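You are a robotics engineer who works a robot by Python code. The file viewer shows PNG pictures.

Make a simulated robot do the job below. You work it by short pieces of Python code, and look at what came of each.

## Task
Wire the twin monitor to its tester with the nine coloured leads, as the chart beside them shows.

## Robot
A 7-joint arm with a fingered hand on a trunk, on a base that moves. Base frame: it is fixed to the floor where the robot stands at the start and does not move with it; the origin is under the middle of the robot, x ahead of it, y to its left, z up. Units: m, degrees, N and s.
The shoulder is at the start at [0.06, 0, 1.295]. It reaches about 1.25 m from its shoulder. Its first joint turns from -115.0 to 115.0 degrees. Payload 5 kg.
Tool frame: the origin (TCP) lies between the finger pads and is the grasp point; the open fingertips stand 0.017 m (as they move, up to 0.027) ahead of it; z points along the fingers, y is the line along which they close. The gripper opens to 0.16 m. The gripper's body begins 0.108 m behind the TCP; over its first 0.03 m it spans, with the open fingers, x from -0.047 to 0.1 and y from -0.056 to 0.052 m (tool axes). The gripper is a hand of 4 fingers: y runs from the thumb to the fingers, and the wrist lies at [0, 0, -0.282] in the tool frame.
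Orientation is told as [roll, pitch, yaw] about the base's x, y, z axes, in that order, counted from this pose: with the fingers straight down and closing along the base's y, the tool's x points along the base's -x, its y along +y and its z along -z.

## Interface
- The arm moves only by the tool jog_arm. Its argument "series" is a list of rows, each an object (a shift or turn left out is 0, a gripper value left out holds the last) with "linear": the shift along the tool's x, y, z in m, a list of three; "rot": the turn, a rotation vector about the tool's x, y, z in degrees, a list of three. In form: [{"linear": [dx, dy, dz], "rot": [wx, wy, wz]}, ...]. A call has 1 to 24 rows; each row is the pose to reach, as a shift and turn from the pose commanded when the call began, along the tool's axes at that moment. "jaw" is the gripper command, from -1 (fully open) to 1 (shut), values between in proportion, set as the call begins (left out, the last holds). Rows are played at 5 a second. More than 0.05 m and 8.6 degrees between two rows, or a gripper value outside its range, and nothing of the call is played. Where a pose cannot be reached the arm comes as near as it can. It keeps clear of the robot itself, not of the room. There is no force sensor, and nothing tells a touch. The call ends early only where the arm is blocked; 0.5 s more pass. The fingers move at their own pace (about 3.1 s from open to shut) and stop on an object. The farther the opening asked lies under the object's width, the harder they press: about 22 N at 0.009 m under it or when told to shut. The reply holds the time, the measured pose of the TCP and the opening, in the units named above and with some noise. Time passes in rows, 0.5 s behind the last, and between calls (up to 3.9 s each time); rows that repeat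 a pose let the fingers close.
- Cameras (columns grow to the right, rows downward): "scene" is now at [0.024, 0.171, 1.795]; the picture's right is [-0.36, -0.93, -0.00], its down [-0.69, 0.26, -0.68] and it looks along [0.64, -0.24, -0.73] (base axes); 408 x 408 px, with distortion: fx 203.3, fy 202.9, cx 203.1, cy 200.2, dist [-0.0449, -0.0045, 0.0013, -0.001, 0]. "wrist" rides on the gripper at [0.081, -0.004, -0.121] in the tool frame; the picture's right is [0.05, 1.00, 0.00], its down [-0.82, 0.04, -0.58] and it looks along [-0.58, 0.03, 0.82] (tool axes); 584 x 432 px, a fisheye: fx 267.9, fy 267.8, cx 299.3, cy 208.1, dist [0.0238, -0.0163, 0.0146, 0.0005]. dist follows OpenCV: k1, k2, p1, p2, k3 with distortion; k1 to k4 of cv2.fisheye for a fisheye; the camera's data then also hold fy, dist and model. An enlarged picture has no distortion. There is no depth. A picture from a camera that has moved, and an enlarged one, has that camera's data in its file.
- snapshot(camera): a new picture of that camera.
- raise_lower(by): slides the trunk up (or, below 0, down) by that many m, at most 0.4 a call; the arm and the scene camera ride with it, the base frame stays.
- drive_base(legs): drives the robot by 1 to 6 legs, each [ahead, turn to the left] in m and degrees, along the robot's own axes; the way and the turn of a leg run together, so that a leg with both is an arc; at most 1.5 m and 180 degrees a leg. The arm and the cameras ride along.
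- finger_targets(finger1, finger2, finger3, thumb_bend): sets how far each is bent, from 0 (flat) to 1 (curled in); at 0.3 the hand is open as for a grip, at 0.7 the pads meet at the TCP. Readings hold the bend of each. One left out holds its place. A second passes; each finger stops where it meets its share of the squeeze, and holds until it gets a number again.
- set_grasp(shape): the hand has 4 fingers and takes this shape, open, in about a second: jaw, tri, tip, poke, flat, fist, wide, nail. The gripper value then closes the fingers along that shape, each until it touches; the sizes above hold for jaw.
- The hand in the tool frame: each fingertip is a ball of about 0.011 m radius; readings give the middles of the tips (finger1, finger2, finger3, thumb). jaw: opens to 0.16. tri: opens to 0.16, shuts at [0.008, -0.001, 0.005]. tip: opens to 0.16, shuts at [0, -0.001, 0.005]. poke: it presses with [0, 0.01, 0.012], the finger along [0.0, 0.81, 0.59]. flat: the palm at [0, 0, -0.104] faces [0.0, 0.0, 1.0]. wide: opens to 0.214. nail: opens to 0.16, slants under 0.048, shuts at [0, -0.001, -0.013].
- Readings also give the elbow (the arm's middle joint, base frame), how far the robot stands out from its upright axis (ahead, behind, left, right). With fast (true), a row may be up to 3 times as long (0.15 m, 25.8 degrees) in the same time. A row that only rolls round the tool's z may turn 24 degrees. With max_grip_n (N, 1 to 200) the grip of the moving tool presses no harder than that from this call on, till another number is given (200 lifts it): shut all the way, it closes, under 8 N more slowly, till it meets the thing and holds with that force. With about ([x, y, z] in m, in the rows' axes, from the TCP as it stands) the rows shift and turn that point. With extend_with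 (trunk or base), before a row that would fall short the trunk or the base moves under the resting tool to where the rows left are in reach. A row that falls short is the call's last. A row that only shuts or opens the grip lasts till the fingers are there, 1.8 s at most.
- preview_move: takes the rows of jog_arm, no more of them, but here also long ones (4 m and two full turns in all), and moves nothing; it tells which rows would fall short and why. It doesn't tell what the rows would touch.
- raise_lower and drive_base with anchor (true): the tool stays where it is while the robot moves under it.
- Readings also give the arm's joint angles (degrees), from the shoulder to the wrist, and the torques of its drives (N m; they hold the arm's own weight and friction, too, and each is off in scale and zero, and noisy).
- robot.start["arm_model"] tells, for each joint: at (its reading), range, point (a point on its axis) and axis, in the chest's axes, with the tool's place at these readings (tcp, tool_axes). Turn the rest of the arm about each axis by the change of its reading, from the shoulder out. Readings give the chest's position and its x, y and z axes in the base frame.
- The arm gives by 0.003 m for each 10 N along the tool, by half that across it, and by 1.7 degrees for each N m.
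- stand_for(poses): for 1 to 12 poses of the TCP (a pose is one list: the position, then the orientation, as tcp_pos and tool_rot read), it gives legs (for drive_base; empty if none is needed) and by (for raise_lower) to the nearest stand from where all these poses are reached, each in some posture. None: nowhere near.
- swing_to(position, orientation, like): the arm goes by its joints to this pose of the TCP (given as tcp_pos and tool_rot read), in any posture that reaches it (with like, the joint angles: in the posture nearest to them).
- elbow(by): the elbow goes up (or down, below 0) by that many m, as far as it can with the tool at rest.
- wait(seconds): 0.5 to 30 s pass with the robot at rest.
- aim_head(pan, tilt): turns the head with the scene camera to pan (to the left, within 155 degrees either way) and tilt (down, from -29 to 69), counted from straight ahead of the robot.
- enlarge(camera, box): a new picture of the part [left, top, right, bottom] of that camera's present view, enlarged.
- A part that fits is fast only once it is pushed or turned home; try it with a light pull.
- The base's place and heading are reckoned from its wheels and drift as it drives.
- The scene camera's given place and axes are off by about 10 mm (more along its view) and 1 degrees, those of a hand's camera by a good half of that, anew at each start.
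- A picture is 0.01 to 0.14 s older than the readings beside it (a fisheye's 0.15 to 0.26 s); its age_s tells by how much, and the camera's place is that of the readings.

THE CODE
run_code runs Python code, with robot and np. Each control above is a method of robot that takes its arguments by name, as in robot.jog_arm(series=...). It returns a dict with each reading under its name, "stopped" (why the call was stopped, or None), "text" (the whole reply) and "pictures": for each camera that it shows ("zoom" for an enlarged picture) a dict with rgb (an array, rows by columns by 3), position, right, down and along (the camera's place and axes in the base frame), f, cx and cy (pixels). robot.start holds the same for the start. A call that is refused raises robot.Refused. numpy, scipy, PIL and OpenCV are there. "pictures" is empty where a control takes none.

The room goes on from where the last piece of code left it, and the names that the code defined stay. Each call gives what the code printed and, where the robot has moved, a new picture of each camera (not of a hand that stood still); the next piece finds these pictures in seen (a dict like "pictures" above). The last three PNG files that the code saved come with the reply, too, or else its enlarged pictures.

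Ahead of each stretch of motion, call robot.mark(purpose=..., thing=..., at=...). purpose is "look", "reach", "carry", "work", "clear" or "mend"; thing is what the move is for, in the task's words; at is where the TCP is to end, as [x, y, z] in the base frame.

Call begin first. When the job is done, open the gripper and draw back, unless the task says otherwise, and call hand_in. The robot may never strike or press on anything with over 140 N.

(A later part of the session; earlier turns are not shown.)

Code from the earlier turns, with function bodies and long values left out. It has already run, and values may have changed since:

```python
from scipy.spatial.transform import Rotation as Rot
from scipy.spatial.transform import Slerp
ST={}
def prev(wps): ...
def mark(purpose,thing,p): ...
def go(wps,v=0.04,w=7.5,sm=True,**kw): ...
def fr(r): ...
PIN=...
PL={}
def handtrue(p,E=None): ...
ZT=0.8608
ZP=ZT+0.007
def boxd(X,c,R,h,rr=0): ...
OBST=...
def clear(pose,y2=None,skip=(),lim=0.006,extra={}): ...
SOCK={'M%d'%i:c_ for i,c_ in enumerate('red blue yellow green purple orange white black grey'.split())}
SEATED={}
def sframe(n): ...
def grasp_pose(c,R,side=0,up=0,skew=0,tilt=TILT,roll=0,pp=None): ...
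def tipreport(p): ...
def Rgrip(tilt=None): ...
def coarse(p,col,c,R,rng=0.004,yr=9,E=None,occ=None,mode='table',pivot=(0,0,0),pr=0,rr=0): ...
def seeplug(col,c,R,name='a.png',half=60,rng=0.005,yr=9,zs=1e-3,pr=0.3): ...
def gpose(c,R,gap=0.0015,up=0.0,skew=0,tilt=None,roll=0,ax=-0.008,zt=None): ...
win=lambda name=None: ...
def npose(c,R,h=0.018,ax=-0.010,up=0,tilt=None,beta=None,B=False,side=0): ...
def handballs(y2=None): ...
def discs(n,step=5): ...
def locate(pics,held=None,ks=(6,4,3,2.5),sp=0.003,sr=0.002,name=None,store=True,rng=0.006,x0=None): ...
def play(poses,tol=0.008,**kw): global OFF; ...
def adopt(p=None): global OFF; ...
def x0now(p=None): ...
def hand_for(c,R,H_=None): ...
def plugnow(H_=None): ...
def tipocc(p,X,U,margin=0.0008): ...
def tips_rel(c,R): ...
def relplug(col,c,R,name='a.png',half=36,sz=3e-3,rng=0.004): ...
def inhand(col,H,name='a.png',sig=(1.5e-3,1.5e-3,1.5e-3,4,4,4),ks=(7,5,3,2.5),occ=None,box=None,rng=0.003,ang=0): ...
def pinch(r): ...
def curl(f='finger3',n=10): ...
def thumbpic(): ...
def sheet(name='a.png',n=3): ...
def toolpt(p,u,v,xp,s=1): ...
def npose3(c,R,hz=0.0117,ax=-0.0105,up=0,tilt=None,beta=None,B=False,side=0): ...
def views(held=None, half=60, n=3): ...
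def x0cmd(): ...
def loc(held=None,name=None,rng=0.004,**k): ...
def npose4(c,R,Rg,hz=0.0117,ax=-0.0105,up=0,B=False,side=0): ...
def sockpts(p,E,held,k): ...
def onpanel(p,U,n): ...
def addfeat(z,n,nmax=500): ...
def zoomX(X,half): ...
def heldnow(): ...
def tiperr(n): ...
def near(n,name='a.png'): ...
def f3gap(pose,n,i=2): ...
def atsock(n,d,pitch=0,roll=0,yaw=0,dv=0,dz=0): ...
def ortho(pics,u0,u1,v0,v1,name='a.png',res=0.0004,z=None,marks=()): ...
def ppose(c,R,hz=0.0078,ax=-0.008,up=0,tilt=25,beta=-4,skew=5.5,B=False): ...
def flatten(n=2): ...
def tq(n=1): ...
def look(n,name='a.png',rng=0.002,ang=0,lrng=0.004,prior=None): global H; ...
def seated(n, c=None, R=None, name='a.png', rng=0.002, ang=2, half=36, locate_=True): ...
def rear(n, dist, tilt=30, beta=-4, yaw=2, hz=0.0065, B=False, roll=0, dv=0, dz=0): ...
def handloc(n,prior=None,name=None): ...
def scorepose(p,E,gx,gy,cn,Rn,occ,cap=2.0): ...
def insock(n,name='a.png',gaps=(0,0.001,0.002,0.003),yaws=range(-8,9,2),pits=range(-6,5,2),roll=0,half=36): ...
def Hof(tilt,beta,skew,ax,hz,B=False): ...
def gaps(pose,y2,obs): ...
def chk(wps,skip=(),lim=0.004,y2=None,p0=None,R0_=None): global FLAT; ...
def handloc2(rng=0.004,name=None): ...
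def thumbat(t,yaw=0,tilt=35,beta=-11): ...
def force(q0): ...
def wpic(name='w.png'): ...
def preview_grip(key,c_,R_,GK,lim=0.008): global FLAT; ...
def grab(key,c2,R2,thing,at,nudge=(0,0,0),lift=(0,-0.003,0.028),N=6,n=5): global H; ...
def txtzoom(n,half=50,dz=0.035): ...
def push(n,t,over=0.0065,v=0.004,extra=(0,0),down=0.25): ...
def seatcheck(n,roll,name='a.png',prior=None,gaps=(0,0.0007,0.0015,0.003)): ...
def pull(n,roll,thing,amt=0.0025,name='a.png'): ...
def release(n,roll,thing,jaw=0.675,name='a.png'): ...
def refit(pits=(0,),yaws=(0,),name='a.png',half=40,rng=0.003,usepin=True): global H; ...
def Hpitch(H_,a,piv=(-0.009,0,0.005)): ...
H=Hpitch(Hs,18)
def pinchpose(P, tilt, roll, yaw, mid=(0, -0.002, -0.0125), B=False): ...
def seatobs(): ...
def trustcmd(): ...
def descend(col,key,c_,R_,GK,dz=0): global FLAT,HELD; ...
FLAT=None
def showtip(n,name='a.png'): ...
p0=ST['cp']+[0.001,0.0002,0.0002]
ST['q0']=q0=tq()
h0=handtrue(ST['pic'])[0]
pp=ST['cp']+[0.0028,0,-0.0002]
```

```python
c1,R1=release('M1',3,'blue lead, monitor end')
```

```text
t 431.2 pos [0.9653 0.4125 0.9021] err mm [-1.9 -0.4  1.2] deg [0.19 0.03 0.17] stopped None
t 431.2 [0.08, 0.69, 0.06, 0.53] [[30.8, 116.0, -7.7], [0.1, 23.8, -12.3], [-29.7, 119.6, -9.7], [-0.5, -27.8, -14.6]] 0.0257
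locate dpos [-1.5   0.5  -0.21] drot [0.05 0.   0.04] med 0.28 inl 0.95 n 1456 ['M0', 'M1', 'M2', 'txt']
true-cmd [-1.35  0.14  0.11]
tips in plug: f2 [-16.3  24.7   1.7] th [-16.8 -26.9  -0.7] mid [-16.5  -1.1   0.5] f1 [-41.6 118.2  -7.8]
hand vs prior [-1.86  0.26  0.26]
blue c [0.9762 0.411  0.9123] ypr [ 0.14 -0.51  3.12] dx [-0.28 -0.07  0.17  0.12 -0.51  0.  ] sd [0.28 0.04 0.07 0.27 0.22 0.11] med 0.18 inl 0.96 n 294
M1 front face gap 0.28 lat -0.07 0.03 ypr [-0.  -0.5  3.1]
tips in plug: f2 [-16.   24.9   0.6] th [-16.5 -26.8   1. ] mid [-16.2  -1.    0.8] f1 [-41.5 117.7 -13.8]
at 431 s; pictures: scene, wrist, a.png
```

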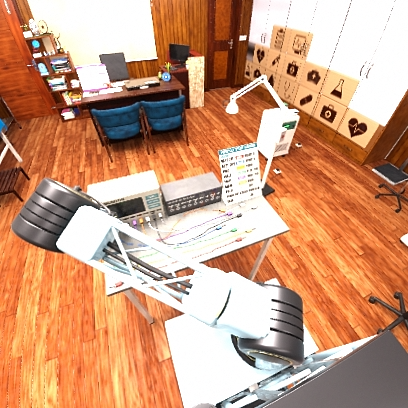

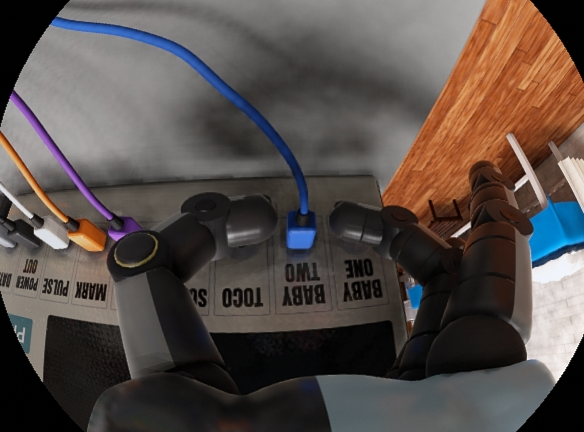

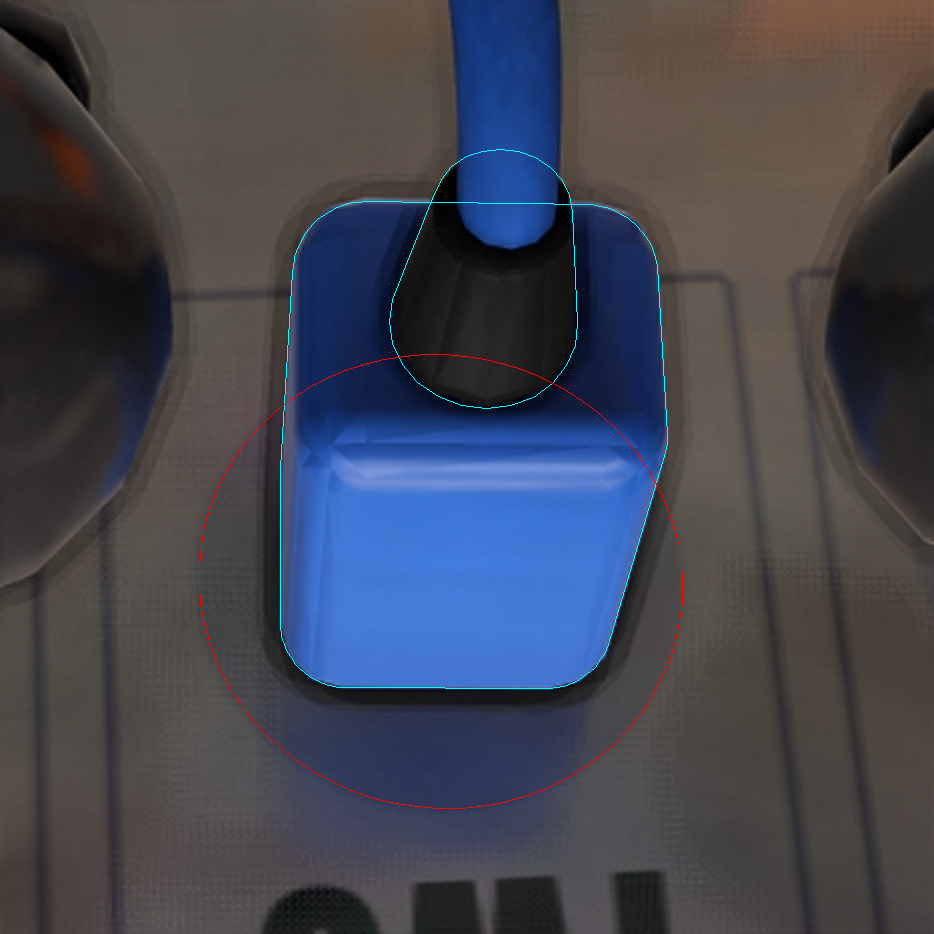

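```python
adopt()
OBST['table']=(np.array([0.8545,-0.0075,ZT-0.05]),np.eye(3),[0.1965,0.5005,0.05],0)
GK=dict(hz=0.0078,ax=-0.012,tilt=38,beta=-6,skew=0)
preview_grip('greenL',*PL['greenL'],GK)
gb=ppose(*PL['greenL'],up=0.032,**GK)
sl=Slerp([0,1],Rot.from_matrix([ST['cR'],gb[1]]))
W=[(ST['cp']+[-0.012,0,0.03],ST['cR'],0.015),(np.array([0.87,0.42,0.95]),sl(0.35).as_matrix()),(gb[0]+[0.012,0,0.02],sl(0.92).as_matrix()),gb]
chk(W,lim=0.008,y2=0.0235); print(prev(W)[:40])
mark('reach','green lead, monitor end',gb[0]-[0,0,0.032])
go(W+[gb,gb],v=0.04)
trustcmd(); cg,Rg=seeplug('green',*PL['greenL'],zs=3e-3); wpic()
```

```text
['table-th.0 1.2', 'yellowLpin-f2.0 3.2']
near: {'M1-th.0': (6.3, 0)} of 41
every row is in reach
fingertips at the 
t 436.0 pos [0.7648 0.4197 0.8976] err mm [-0.9 -0.9 -0.3] deg [-0.04  0.09 -0.33] stopped None
green c [0.771  0.4282 0.8665] ypr [100.84  -0.21  -0.03] dx [ 2.63  0.14 -1.32 -0.01 -0.2  -0.48] sd [0.45 0.03 0.22 0.27 0.27 0.21] med 0.23 inl 0.90 n 168
at 436 s; pictures: scene, wrist, a.png, w.png
```

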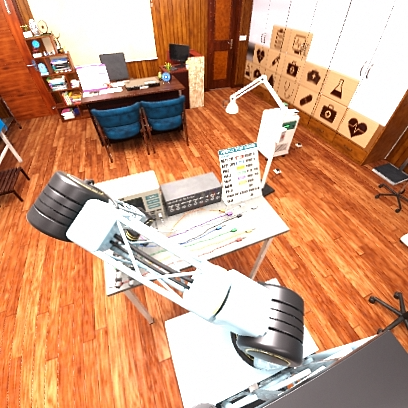

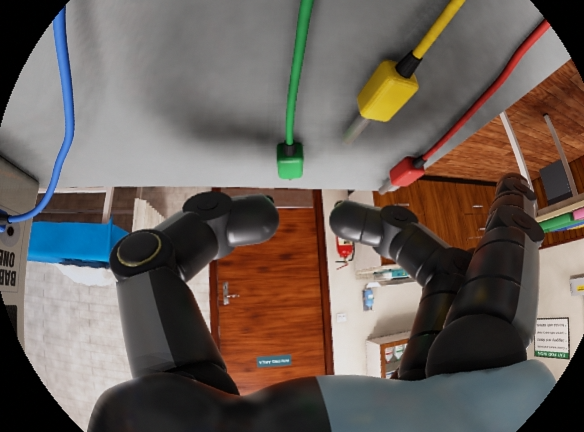

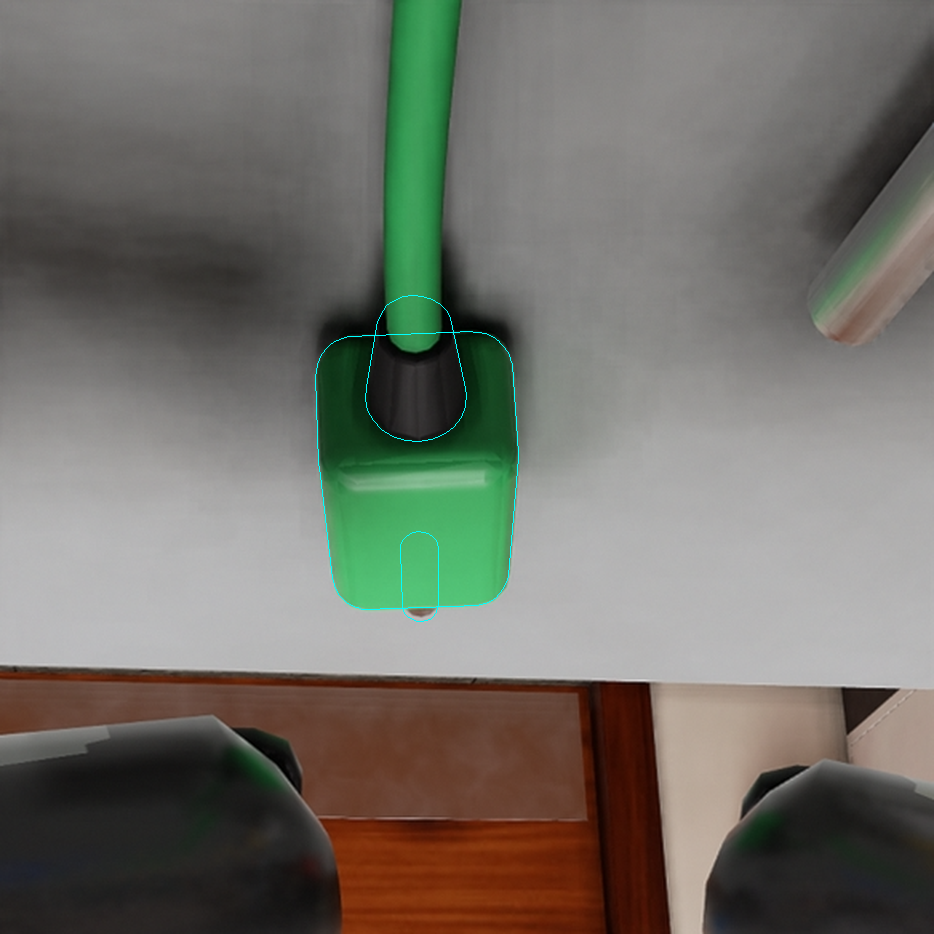

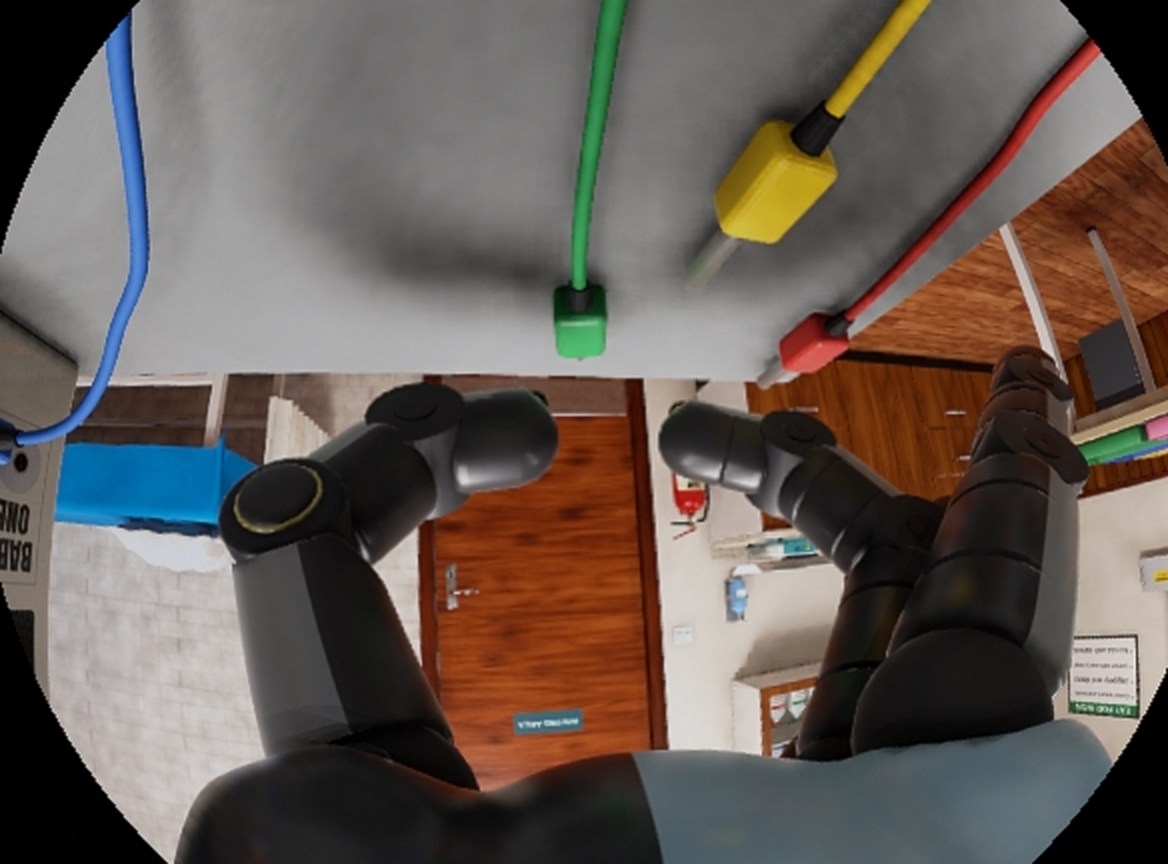

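```python
dzz=np.array([0,0,ZP-cg[2]])
PL['greenL']=(cg+dzz,Rg)
c_,R_=seeplug('yellow',*PL['yellowL'],name='b.png',half=75,zs=3e-3); PL['yellowL']=(np.array([c_[0],c_[1],ZP]),R_)
def preview_grip(key,c_,R_,GK,lim=0.008):
    global FLAT
    FLAT=True; g=ppose(c_,R_,**GK); print(GK,clear(g,0.0235,skip=(key,key+'pin',key+'rel'),lim=lim,extra=seatobs())); FLAT=None
    N,P=handballs(0.0235); X=g[0]+P[:,:3]@g[1].T; c0,R0_,h,rr=OBST['table']; d=boxd(X,c0,R0_,h,rr)-P[:,3]
    print('    table',{k:round(float(min(h_ for n_,h_ in zip(N,d) if n_.startswith(k)))*1000,1) for k in ('th','f1','f2','f3','cam')})
for tilt,beta,sk in ((38,-6,0),(38,-7,0),(36,-6.5,0),(34,-6,0)):
    preview_grip('greenL',*PL['greenL'],dict(hz=0.0078,ax=-0.012,tilt=tilt,beta=beta,skew=sk))
```

```text
yellow c [0.7424 0.3549 0.8671] ypr [86.82 -0.    0.08] dx [ 0.34  0.2  -0.66  0.01 -0.08 -0.17] sd [0.16 0.14 0.17 0.29 0.27 0.29] med 0.17 inl 0.94 n 257
{'hz': 0.0078, 'ax': -0.012, 'tilt': 38, 'beta': -6, 'skew': 0} ['table-f1.0 -3.0', 'yellowLpin-f2.0 2.0']
    table {'th': 1.0, 'f1': -3.0, 'f2': 4.4, 'f3': 35.6, 'cam': 28.1}
{'hz': 0.0078, 'ax': -0.012, 'tilt': 38, 'beta': -7, 'skew': 0} ['table-f1.0 -1.4', 'yellowLpin-f2.0 2.1']
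    table {'th': 0.7, 'f1': -1.4, 'f2': 4.7, 'f3': 37.2, 'cam': 27.7}
{'hz': 0.0078, 'ax': -0.012, 'tilt': 36, 'beta': -6.5, 'skew': 0} ['table-f1.0 -1.1', 'yellowLpin-f2.0 2.3']
    table {'th': 0.8, 'f1': -1.1, 'f2': 4.6, 'f3': 36.0, 'cam': 32.7}
{'hz': 0.0078, 'ax': -0.012, 'tilt': 34, 'beta': -6, 'skew': 0} ['table-f1.0 -0.8', 'yellowLpin-f2.0 2.4']
    table {'th': 1.0, 'f1': -0.8, 'f2': 4.4, 'f3': 34.7, 'cam': 37.6}
at 436 s; pictures: b.png
```

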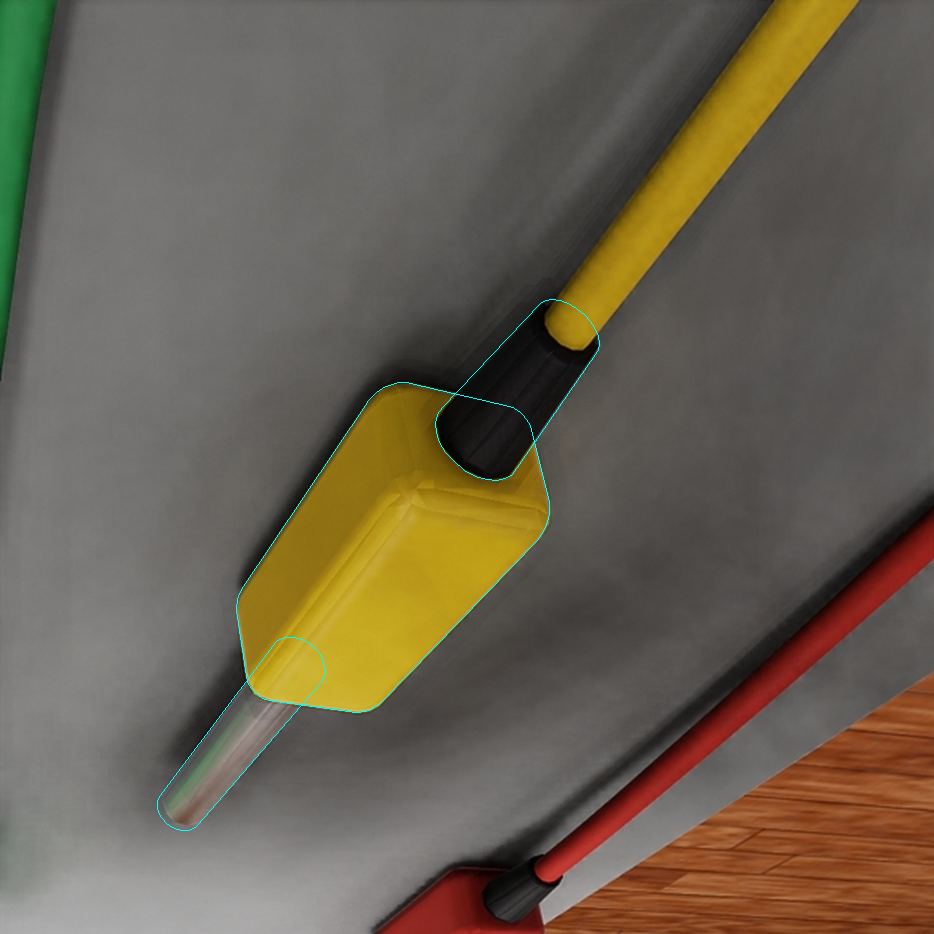

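```python
GK=dict(hz=0.0075,ax=-0.0115,tilt=27,beta=-5,skew=0)
preview_grip('greenL',*PL['greenL'],GK)
c2,R2,m=descend('green','greenL',cg,Rg,GK)
```

```text
{'hz': 0.0075, 'ax': -0.0115, 'tilt': 27, 'beta': -5, 'skew': 0} ['table-th.0 1.0', 'yellowLpin-f2.0 3.0']
    table {'th': 1.0, 'f1': 1.1, 'f2': 3.8, 'f3': 30.7, 'cam': 53.9}
t 437.2 pos [0.771  0.4234 0.8633] err mm [0.9 1.4 0.3] deg [-0.12  0.05  0.04] stopped None
green c [0.7726 0.4269 0.8674] ypr [100.93   0.06  -0.14] dx [-1.73 -0.13  1.01 -0.11  0.28  0.09] sd [0.24 0.04 0.12 0.25 0.23 0.11] med 0.27 inl 0.94 n 304
tips in plug: f2 [-11.4  24.5   8.5] th [ -9.9 -25.4   6. ] mid [-10.6  -0.5   7.3] f1 [-43.2 125.3   6. ]
at 437 s; pictures: scene, wrist, a.png
```

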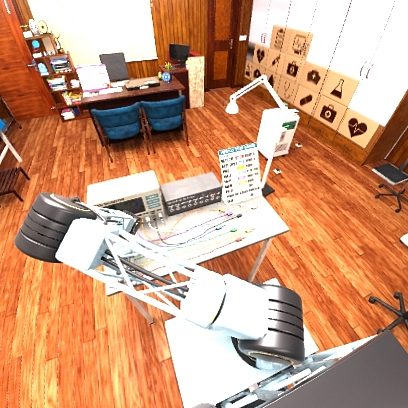

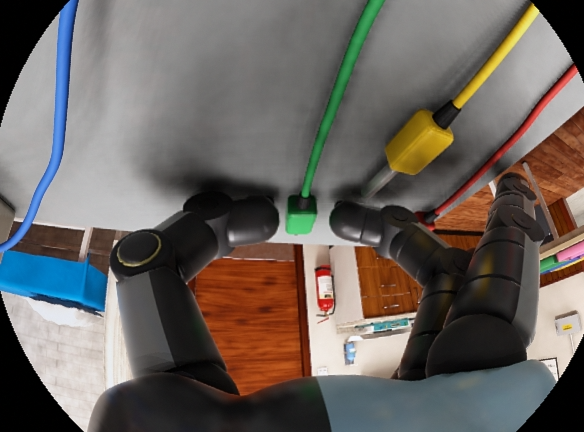

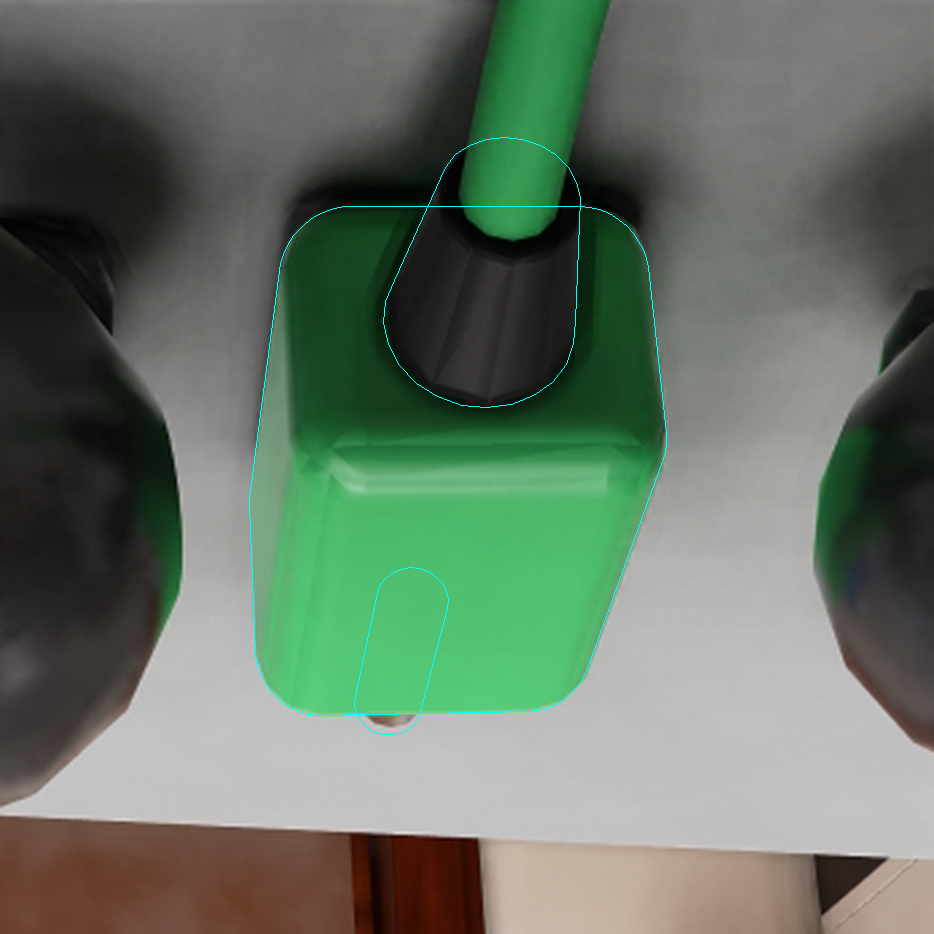

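```python
grab('greenL',c2,R2,'green lead, monitor end',atsock('M3',0.02)[0],nudge=(-0.001,0,0),lift=(0.003,-0.004,0.03))
FLAT=True
ob={k:v for k,v in seatobs().items() if k[:2] in('M4','M1')}|{k:OBST[k] for k in ('monitor','table')}
for roll in (-12,-15,-18):
    for d in (-0.008,-0.014):
        print(roll,d,gaps(hand_for(*atsock('M3',d,roll=roll,yaw=1)),None,ob))
FLAT=None
```

```text
t 438.7 pos [0.7717 0.4203 0.8644] err mm [ 1.5 -0.7  1.5] deg [-0.21  0.33  0.1 ] stopped None
t 438.7 [0.06, 0.73, 0.1, 0.57] [[30.3, 120.0, -10.3], [-0.4, 15.2, -12.5], [-29.5, 115.0, -7.0], [0.1, -20.5, -13.6]] 0.0127
t 439.8 pos [0.7761 0.4167 0.8934] err mm [ 2.8 -0.4  0.5] deg [-0.13  0.07  0.01] stopped None
t 439.8 [0.22, 0.73, 0.26, 0.57] [[29.6, 101.0, 2.2], [-0.4, 15.2, -12.5], [-30.1, 96.2, 4.2], [0.1, -20.5, -13.6]] 0.0119
green c [0.7773 0.4211 0.8981] ypr [101.54  -0.34   2.22] dx [-0.12  0.13  0.07  2.35 -0.4   0.64] sd [0.73 0.11 0.37 0.38 0.51 0.21] med 0.34 inl 0.96 n 146
tips in plug [[-11.5, 16.2, 7.1], [-11.5, -19.5, 6.5]] H [-7.38 -1.55 -1.73] tilt 26.7 change mm [0.09 0.19 0.53] deg [ 2.35 -0.4   0.64]
-12 -0.008 M4 th.0   0.2 | M4tail th.0   4.3 | M1 f2.1  12.4 | M1tail f2.1  12.4 | monitor f3.0   1.5 | table f1.0  13.9
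-12 -0.014 M4 th.0  -1.6 | M4tail th.0   4.6 | M1 f2.1   9.3 | M1tail f2.1  12.3 | monitor f3.0  -4.5 | table f1.0  13.9
-15 -0.008 M4 th.0   1.4 | M4tail th.0   5.8 | M1 f2.1  10.9 | M1tail f2.1   9.5 | monitor f3.0   1.5 | table f1.0   7.5
-15 -0.014 M4 th.0  -0.2 | M4tail th.0   6.1 | M1 f2.1   7.5 | M1tail f2.1   9.5 | monitor f3.0  -4.5 | table f1.0   7.5
-18 -0.008 M4 th.0   2.7 | M4tail th.0   7.4 | M1 f2.1   9.6 | M1tail f2.1   6.6 | monitor f3.0   1.5 | table f1.0   1.2
-18 -0.014 M4 th.0   1.2 | M4tail th.0   7.7 | M1 f2.1   5.6 | M1tail f2.1   6.5 | monitor f3.0  -4.5 | table f1.0   1.2
at 440 s; pictures: scene, wrist, a.png
```

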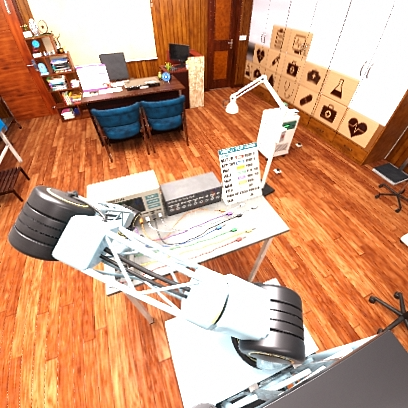

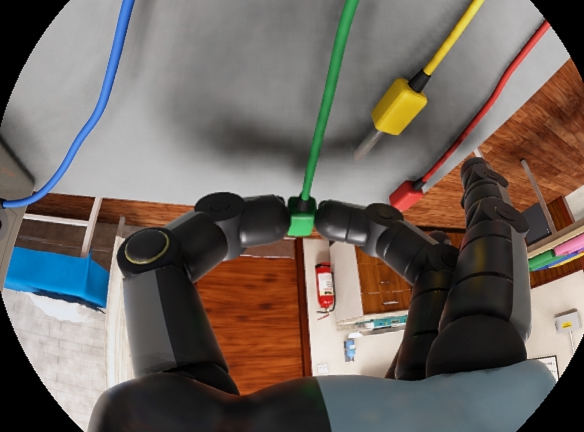

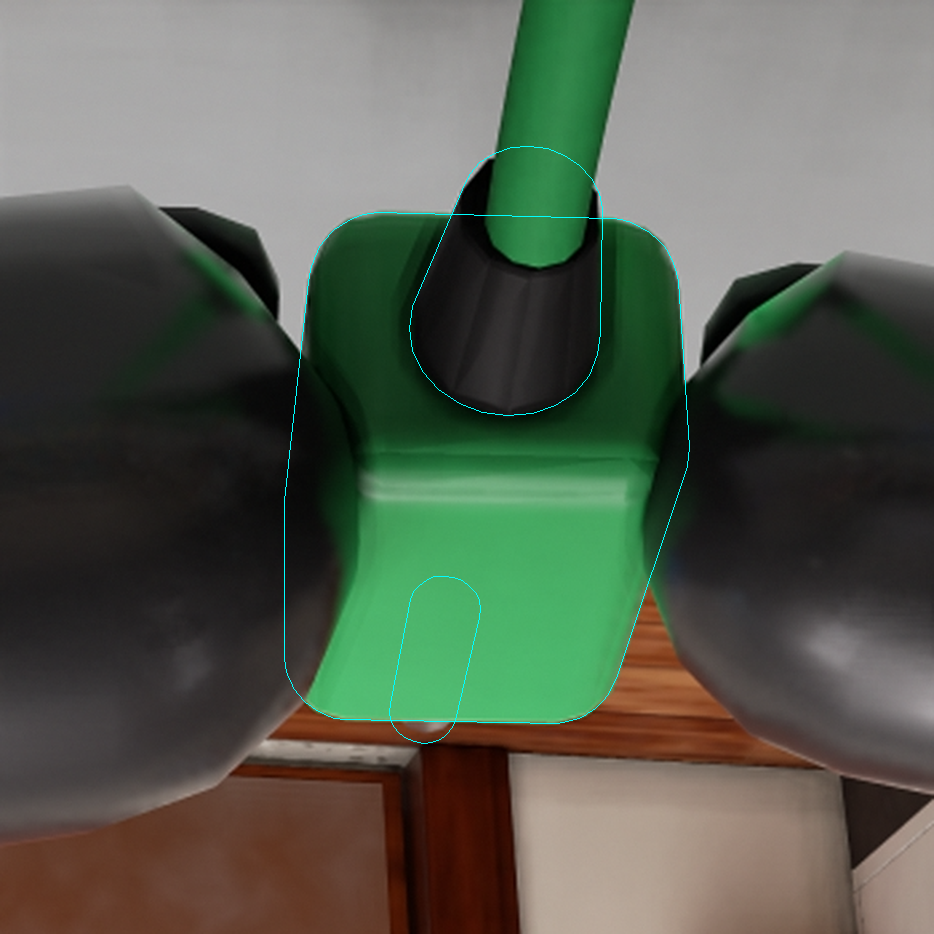

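```python
KW=dict(roll=-8,yaw=1,pitch=0.5)
tgt=hand_for(*atsock('M3',0.018,**KW))
sl=Slerp([0,1],Rot.from_matrix([ST['cR'],tgt[1]]))
W=[(np.array([0.81,0.39,0.935]),sl(0.3).as_matrix()),(np.array([0.89,0.35,0.94]),sl(0.85).as_matrix()),(tgt[0]+[-0.008,0,0.012],tgt[1]),(tgt[0],tgt[1],0.012)]
chk(W,lim=0.008)
go(W+[tgt,tgt],v=0.03,jaw=1,max_grip_n=200)
flatten()
t=look('M3',name=None,rng=0); refit(pits=range(-8,5,2),yaws=(-3,0,3),usepin=False); t=tiperr('M3'); wpic()
```

```text
near: {'M4tail-th.0': (5.3, 39)} of 40
t 444.2 pos [0.9397 0.3422 0.9071] err mm [ 0.9  3.  -0.7] deg [-0.37 -0.21  0.21] stopped None
t 446.1 [0.0, 0.73, 0.0, 0.57] [[29.9, 125.5, -16.3], [0.2, 13.4, -11.4], [-29.8, 125.4, -15.9], [0.5, -18.9, -15.4]] 0.1334
locate dpos [-0.5  -0.26  0.46] drot [ 0.04 -0.12 -0.09] med 0.22 inl 0.93 n 2194 ['M2', 'M3', 'M6', 'M7', 'M8', 'txt']
true-cmd [0.99 1.02 0.19]
green c [0.9459 0.3394 0.913 ] ypr [ 1.26 -0.48 -8.28] dx [ 0.3  -0.07  0.06  0.04 -0.65 -0.1 ] sd [1.28 0.14 0.66 0.39 0.84 0.34] med 0.26 inl 1.00 n 116
tips in plug [[-11.8, 14.5, 5.9], [-12.9, -18.0, 8.0]] H [-7.68 -1.62 -1.65] tilt 26.1 change mm [ 0.3  -0.07  0.06] deg [ 0.04 -0.65 -0.1 ]
finger gap 26.3
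tip rel. hole mm [-16.73   1.04   0.77] ypr [ 1.09 -0.48 -8.28]
green c [0.9461 0.3395 0.913 ] ypr [ 1.47  0.04 -8.2 ] dx [ 0.19 -0.    0.02  0.09  0.49  0.29] sd [1.36 0.15 0.72 0.44 0.89 0.38] med 0.14 inl 0.98 n 101
tilt 26.6
tips in plug: f2 [-12.   14.5   5.7] th [-13.2 -17.9   7.9] mid [-12.6  -1.7   6.8] f1 [-43.4 126.2   1.1]
tip rel. hole mm [-16.54   1.15   0.53] ypr [ 1.3   0.04 -8.2 ]
at 446 s; pictures: scene, wrist, a.png, w.png
```

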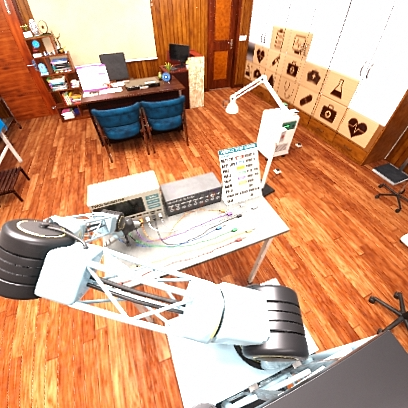

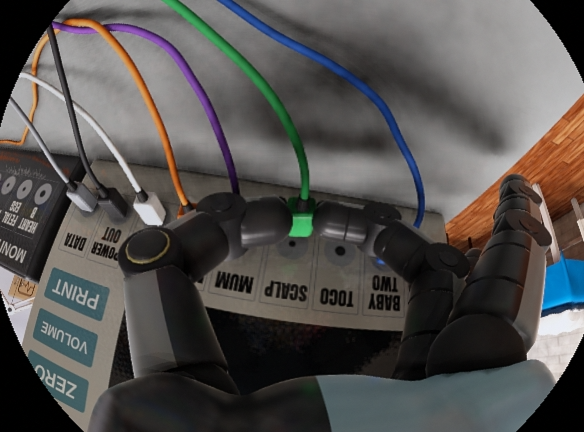

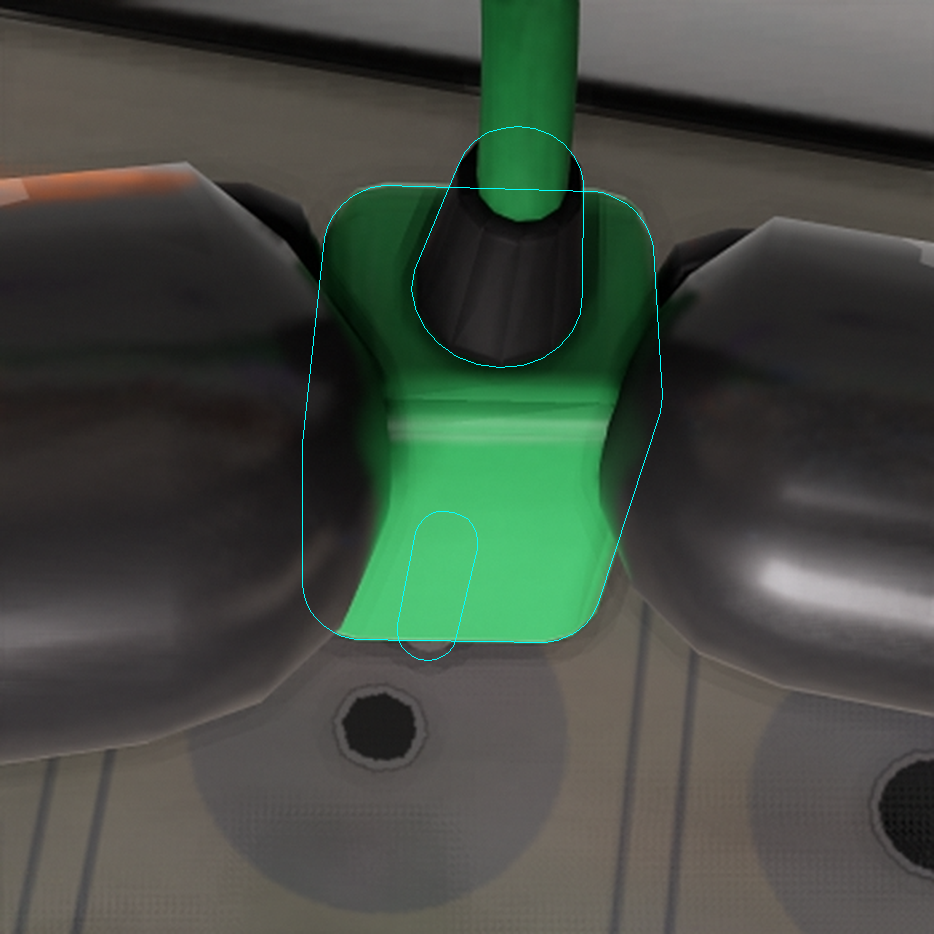

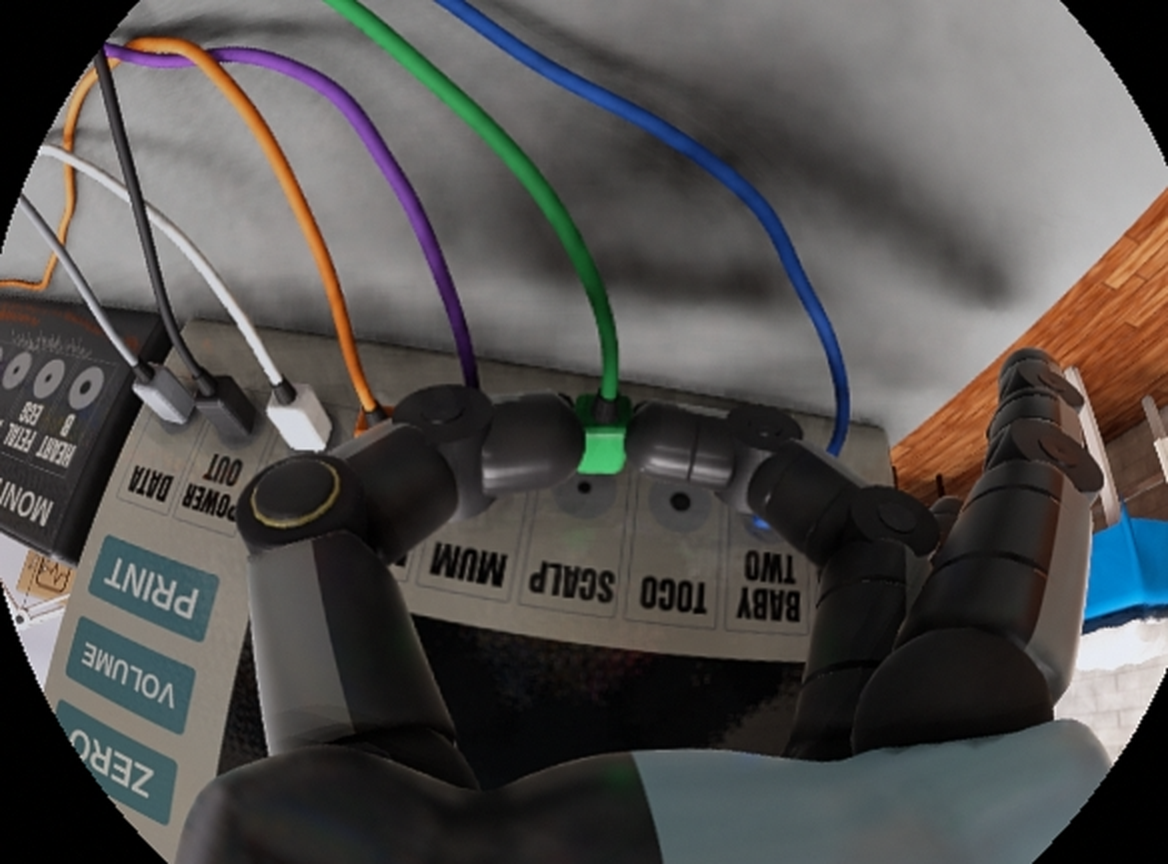

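```python
adopt()
KW=dict(roll=-15,yaw=1,pitch=0)
tgt=hand_for(*atsock('M3',0.002,**KW))
FLAT=True; print(gaps(hand_for(*atsock('M3',-0.014,**KW)),None,ob)); FLAT=None
mark('work','green lead into SCALP socket of the monitor',hand_for(*atsock('M3',-0.014,**KW))[0])
go([tgt,tgt,tgt],v=0.009,w=4,sm=False)
Hk=H; t=look('M3',rng=0,name=None); t=tiperr('M3'); showtip('M3'); print(ST['r']['elbow'] if 'elbow' in ST['r'] else ST['r'].keys())
```

```text
M4 th.0   0.8 | M4tail th.0   6.8 | M1 f2.1   8.4 | M1tail f2.1  10.2 | monitor f3.0  -4.5 | table f1.0   7.2
t 447.3 pos [0.9562 0.3391 0.9074] err mm [1.8 0.4 0.1] deg [ 0.15  0.17 -0.25] stopped None
locate dpos [-1.39 -1.01  0.87] drot [-0.    0.    0.06] med 0.21 inl 0.95 n 1740 ['M2', 'M3', 'M5', 'M6', 'M7', 'txt']
true-cmd [ 0.77 -0.1   0.2 ]
green c [0.9615 0.3383 0.9126] ypr [  0.91   0.12 -14.83] dx [ 0.   -0.01 -0.05  0.01 -0.03 -0.07] sd [1.28 0.14 0.66 0.38 0.83 0.35] med 0.17 inl 0.95 n 113
tips in plug [[-12.0, 14.5, 5.8], [-13.2, -17.9, 8.0]] H [-7.84 -1.64 -1.53] tilt 26.5 change mm [ 0.   -0.01 -0.05] deg [ 0.01 -0.03 -0.07]
finger gap 9.9
tip rel. hole mm [-1.21 -0.28  0.07] ypr [  0.75   0.12 -14.83]
tip rel. hole mm [-1.21 -0.28  0.07] ypr [  0.75   0.12 -14.83]
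[0.5203, 0.3788, 1.4193]
at 447 s; pictures: scene, wrist, a.png
```

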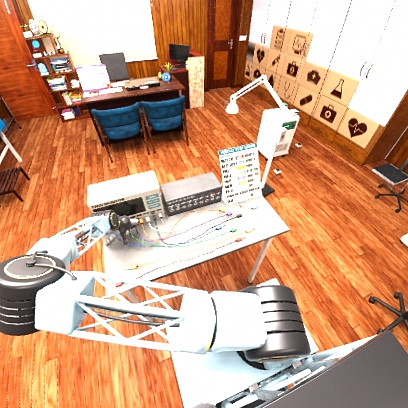

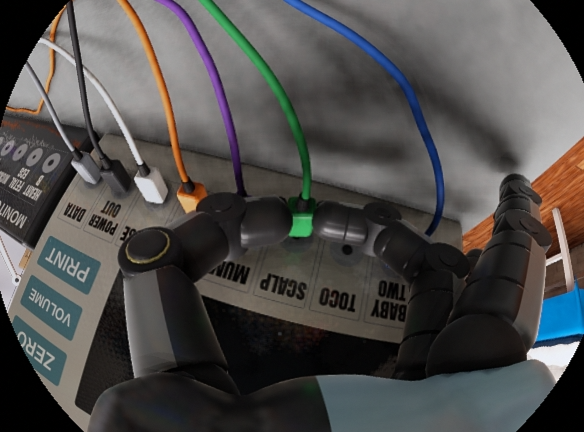

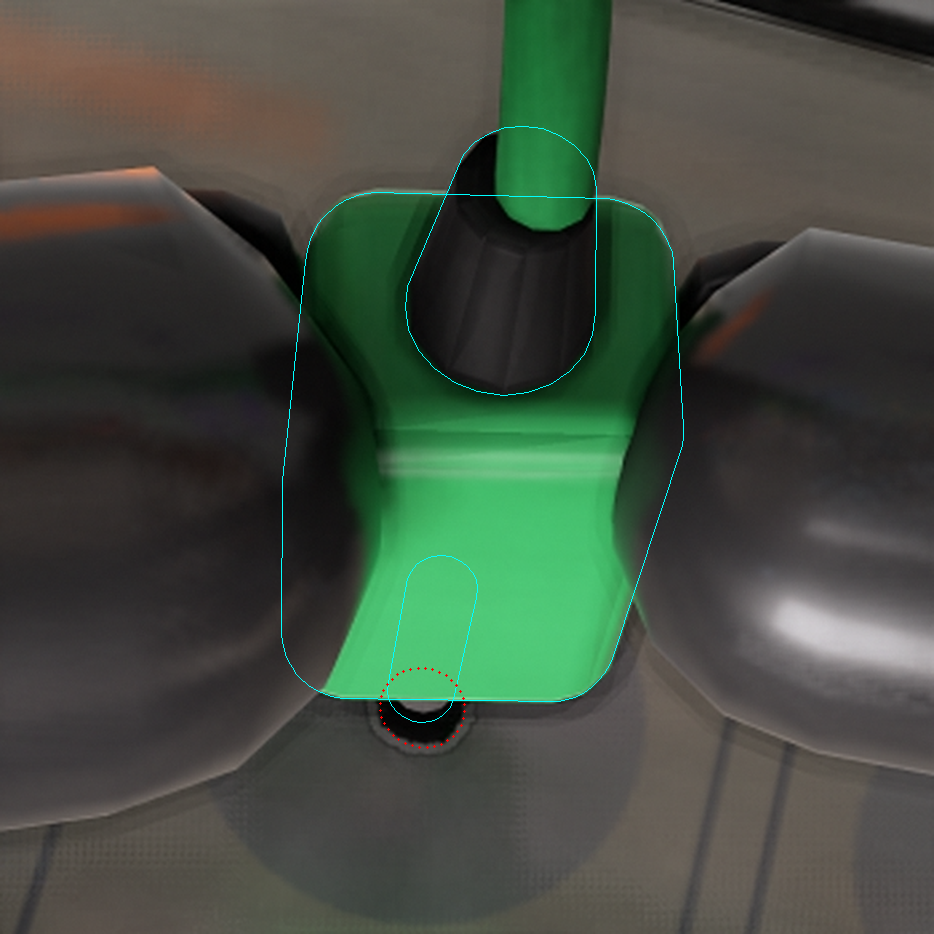

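```python
def push2(n,t,over=0.0075,v=0.004,extra=(0,0),down=0.2,twist=0,d0=0.006,d1=0.011):
    s,Rs=sframe(n); L=PIN[SOCK[n]][0]; p0=ST['cp'].copy(); R_=ST['cR'].copy(); a=max(0,min(0.001,-t[0]-0.001))
    p1=p0+Rs@np.array([a,-t[1]+extra[0],-t[2]+extra[1]]); at=lambda d:p1+Rs[:,0]*(-t[0]-a+d)
    P=pinch(ST['r']).mean(0); Rp=R_@H[1]; Rt=Rot.from_rotvec(np.radians(twist)*Rp[:,2]).as_matrix()@R_; sh=R_@P-Rt@P
    ST['q0']=tq(); ST['home']=at(L)+sh; ST['h0']=handtrue(ST['pic'])[0]+(ST['home']-p0)
    p2=at(L+over)+sh-[0,0,down*over+0.0003]
    W=[(p1,R_),(at(d0),R_,v),(at(d1)+sh-[0,0,0.0003],Rt,v),(p2,Rt,v),(p2,Rt),(p2,Rt)]
    go(W,w=1.5,sm=False,tol=0.018); force(ST['q0'])
push2('M3',t,twist=2.7); fr(ST['r'])
c1,R1=seatcheck('M3',-15,prior=ST['h0'],gaps=(0,0.001,0.002,0.004,0.006)); print(f3gap(handtrue(ST['pic']),'M3'))
```

```text
t 449.6 pos [0.9719 0.3363 0.9067] err mm [-4.9 -3.   1.3] deg [ 0.18  0.31 -0.23] stopped None
dtorque [ 2.98 -0.04 -2.02 -6.1   0.42  2.54 -0.15] F ~ 9.2 / -9.8 N
t 449.6 [0.0, 0.73, 0.0, 0.57] [[29.9, 125.5, -16.3], [0.0, 13.6, -12.0], [-30.3, 130.5, -20.5], [0.5, -18.9, -15.4]] 0.1333
locate dpos [-1.05  1.3   0.95] drot [ 0.07 -0.   -0.04] med 0.28 inl 0.97 n 1139 ['M2', 'M3', 'txt']
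true-cmd [-5.64 -1.32  1.51]
tips in plug: f2 [-11.9  14.1   2.1] th [-11.1 -17.   11.9] mid [-11.5  -1.4   7. ] f1 [-50.  118.5 -30.8]
hand vs prior [ 1.08 -1.2  -0.48]
green c [0.9769 0.3381 0.9123] ypr [  2.33  -0.53 -14.68] dx [ 0.17 -0.12  0.    0.32 -0.55  0.02] sd [0.83 0.18 0.24 0.4  0.59 0.25] med 0.18 inl 0.99 n 120
M3 front face gap -0.18 lat -0.37 -0.03 ypr [  2.2  -0.5 -14.7]
tips in plug: f2 [-11.5  14.4   6.2] th [-11.8 -18.3   7.8] mid [-11.7  -1.9   7. ] f1 [-45.9 125.    1.5]
1.5
at 450 s; pictures: scene, wrist, a.png
```

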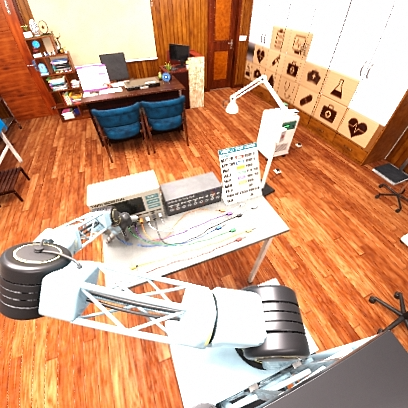

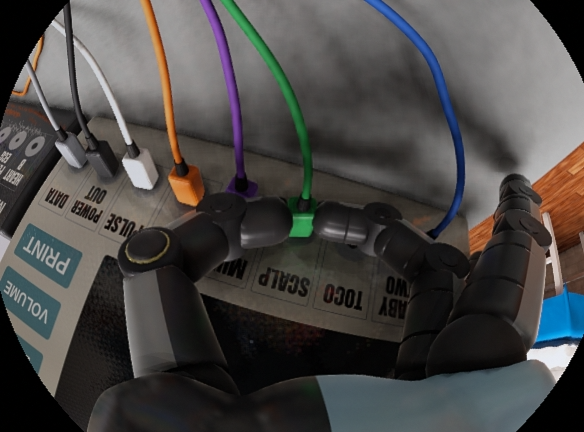

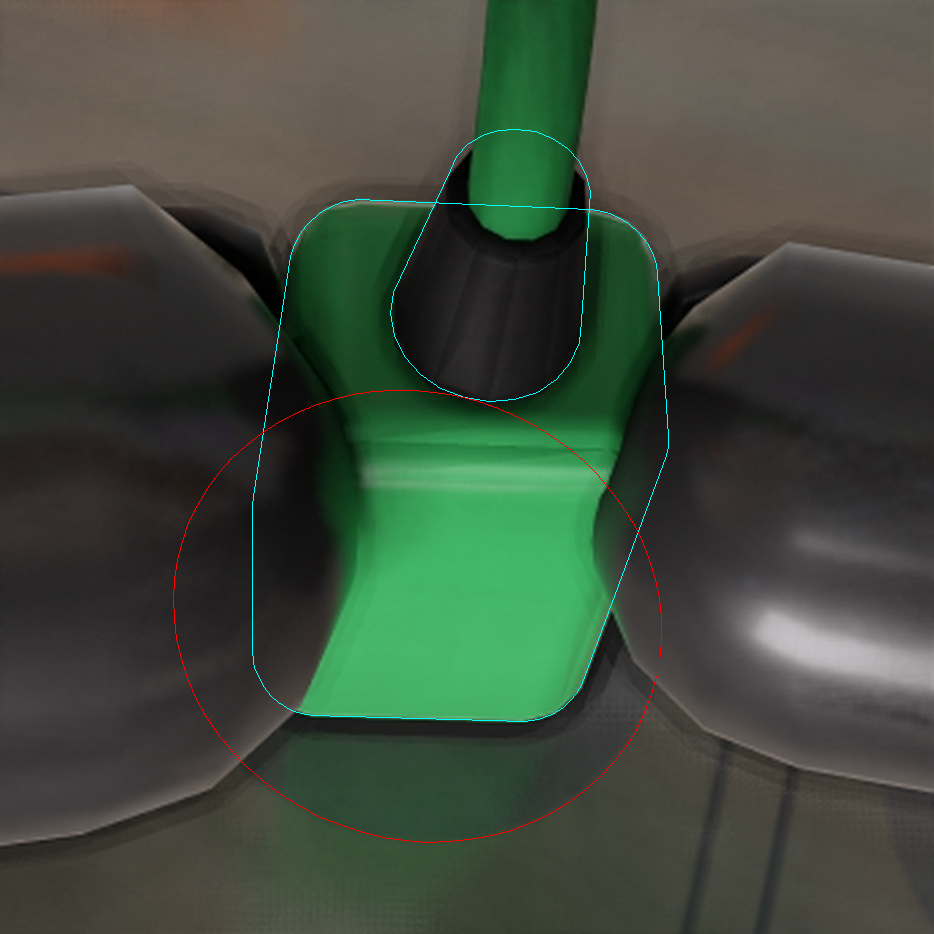

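```python
c1,R1=pull('M3',-15,'green lead, monitor end',amt=0.003,name='b.png')
def release(n,roll,thing,jaw=0.675,name='a.png',up=0.0005,dv=0):
    hp0=handtrue(ST['pic'])[0]; pn=ST['cp']+[0.6*(hp0[0]-ST['cp'][0]),dv,up]
    mark('clear',thing,pn+[-0.01,0,0.02])
    go([(pn,ST['cR'])]*3,sm=False,jaw=jaw); fr(ST['r'])
    c1,R1=seatcheck(n,roll,name=name,prior=hp0,gaps=(0,0.0007,0.0015)); SEATED[n]=(c1,R1); return c1,R1
s,Rs=sframe('M3'); gap=-((c1+R1[:,0]*0.014-s)@Rs)[0]
if gap<0.0008: c1,R1=release('M3',-15,'green lead, monitor end',jaw=0.75,up=0.0025,dv=0.001)
```

```text
t 450.3 pos [0.971  0.337  0.9062] err mm [ 2.8 -1.7  0. ] deg [ 0.19  0.12 -0.27] stopped None
dtorque [ 0.3   2.98  4.25  1.65 -0.36 -1.51 -0.06] F ~ -2.5 / 5.8 N
locate dpos [-0.78  0.79  1.64] drot [ 0.05 -0.   -0.06] med 0.29 inl 0.96 n 1199 ['M2', 'M3', 'txt']
true-cmd [ 2.38 -0.57  0.95]
tips in plug: f2 [-13.2  15.    1.9] th [-11.8 -16.9  12.1] mid [-12.5  -1.    7. ] f1 [-50.4 118.7 -30.8]
hand vs prior [-0.62  0.09  0.2 ]
green c [0.9764 0.3381 0.9125] ypr [  2.11  -0.38 -14.54] dx [ 1.19 -0.27  0.2   0.46 -2.29 -0.66] sd [0.81 0.17 0.2  0.39 0.57 0.25] med 0.18 inl 1.00 n 126
M3 front face gap 0.29 lat -0.43 0.17 ypr [  1.9  -0.4 -14.5]
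tips in plug: f2 [-12.4  15.3   6. ] th [-12.  -18.2   7.8] mid [-12.2  -1.4   6.9] f1 [-46.2 125.    0.9]
t 451.4 pos [0.9708 0.337  0.9101] err mm [ 1.2 -2.7  1.5] deg [ 0.26  0.34 -0.02] stopped None
t 451.4 [0.0, 0.71, 0.0, 0.54] [[29.9, 125.5, -16.3], [-0.2, 19.7, -11.8], [-30.1, 126.8, -17.4], [-0.5, -23.9, -15.2]] 0.0191
locate dpos [-1.49  1.42 -0.84] drot [ 0.02  0.01 -0.01] med 0.30 inl 0.96 n 1189 ['M2', 'M3', 'txt']
true-cmd [ 0.03 -0.82 -0.13]
tips in plug: f2 [-13.8  20.9   2.3] th [-11.1 -20.9  14.8] mid [-12.5  -0.    8.6] f1 [-52.1 119.2 -29.1]
hand vs prior [-0.92  0.75  1.41]
green c [0.9763 0.3383 0.9125] ypr [  1.86  -0.33 -15.7 ] dx [-0.35 -0.11  0.16 -0.7  -0.23 -0.38] sd [0.32 0.07 0.1  0.35 0.28 0.15] med 0.46 inl 0.92 n 292
M3 front face gap 0.34 lat -0.28 0.15 ypr [  1.7  -0.3 -15.7]
tips in plug: f2 [-12.8  20.5   8.2] th [-11.3 -23.2   8.9] mid [-12.1  -1.3   8.5] f1 [-48.3 124.7   5. ]
at 451 s; pictures: scene, wrist, b.png, a.png
```

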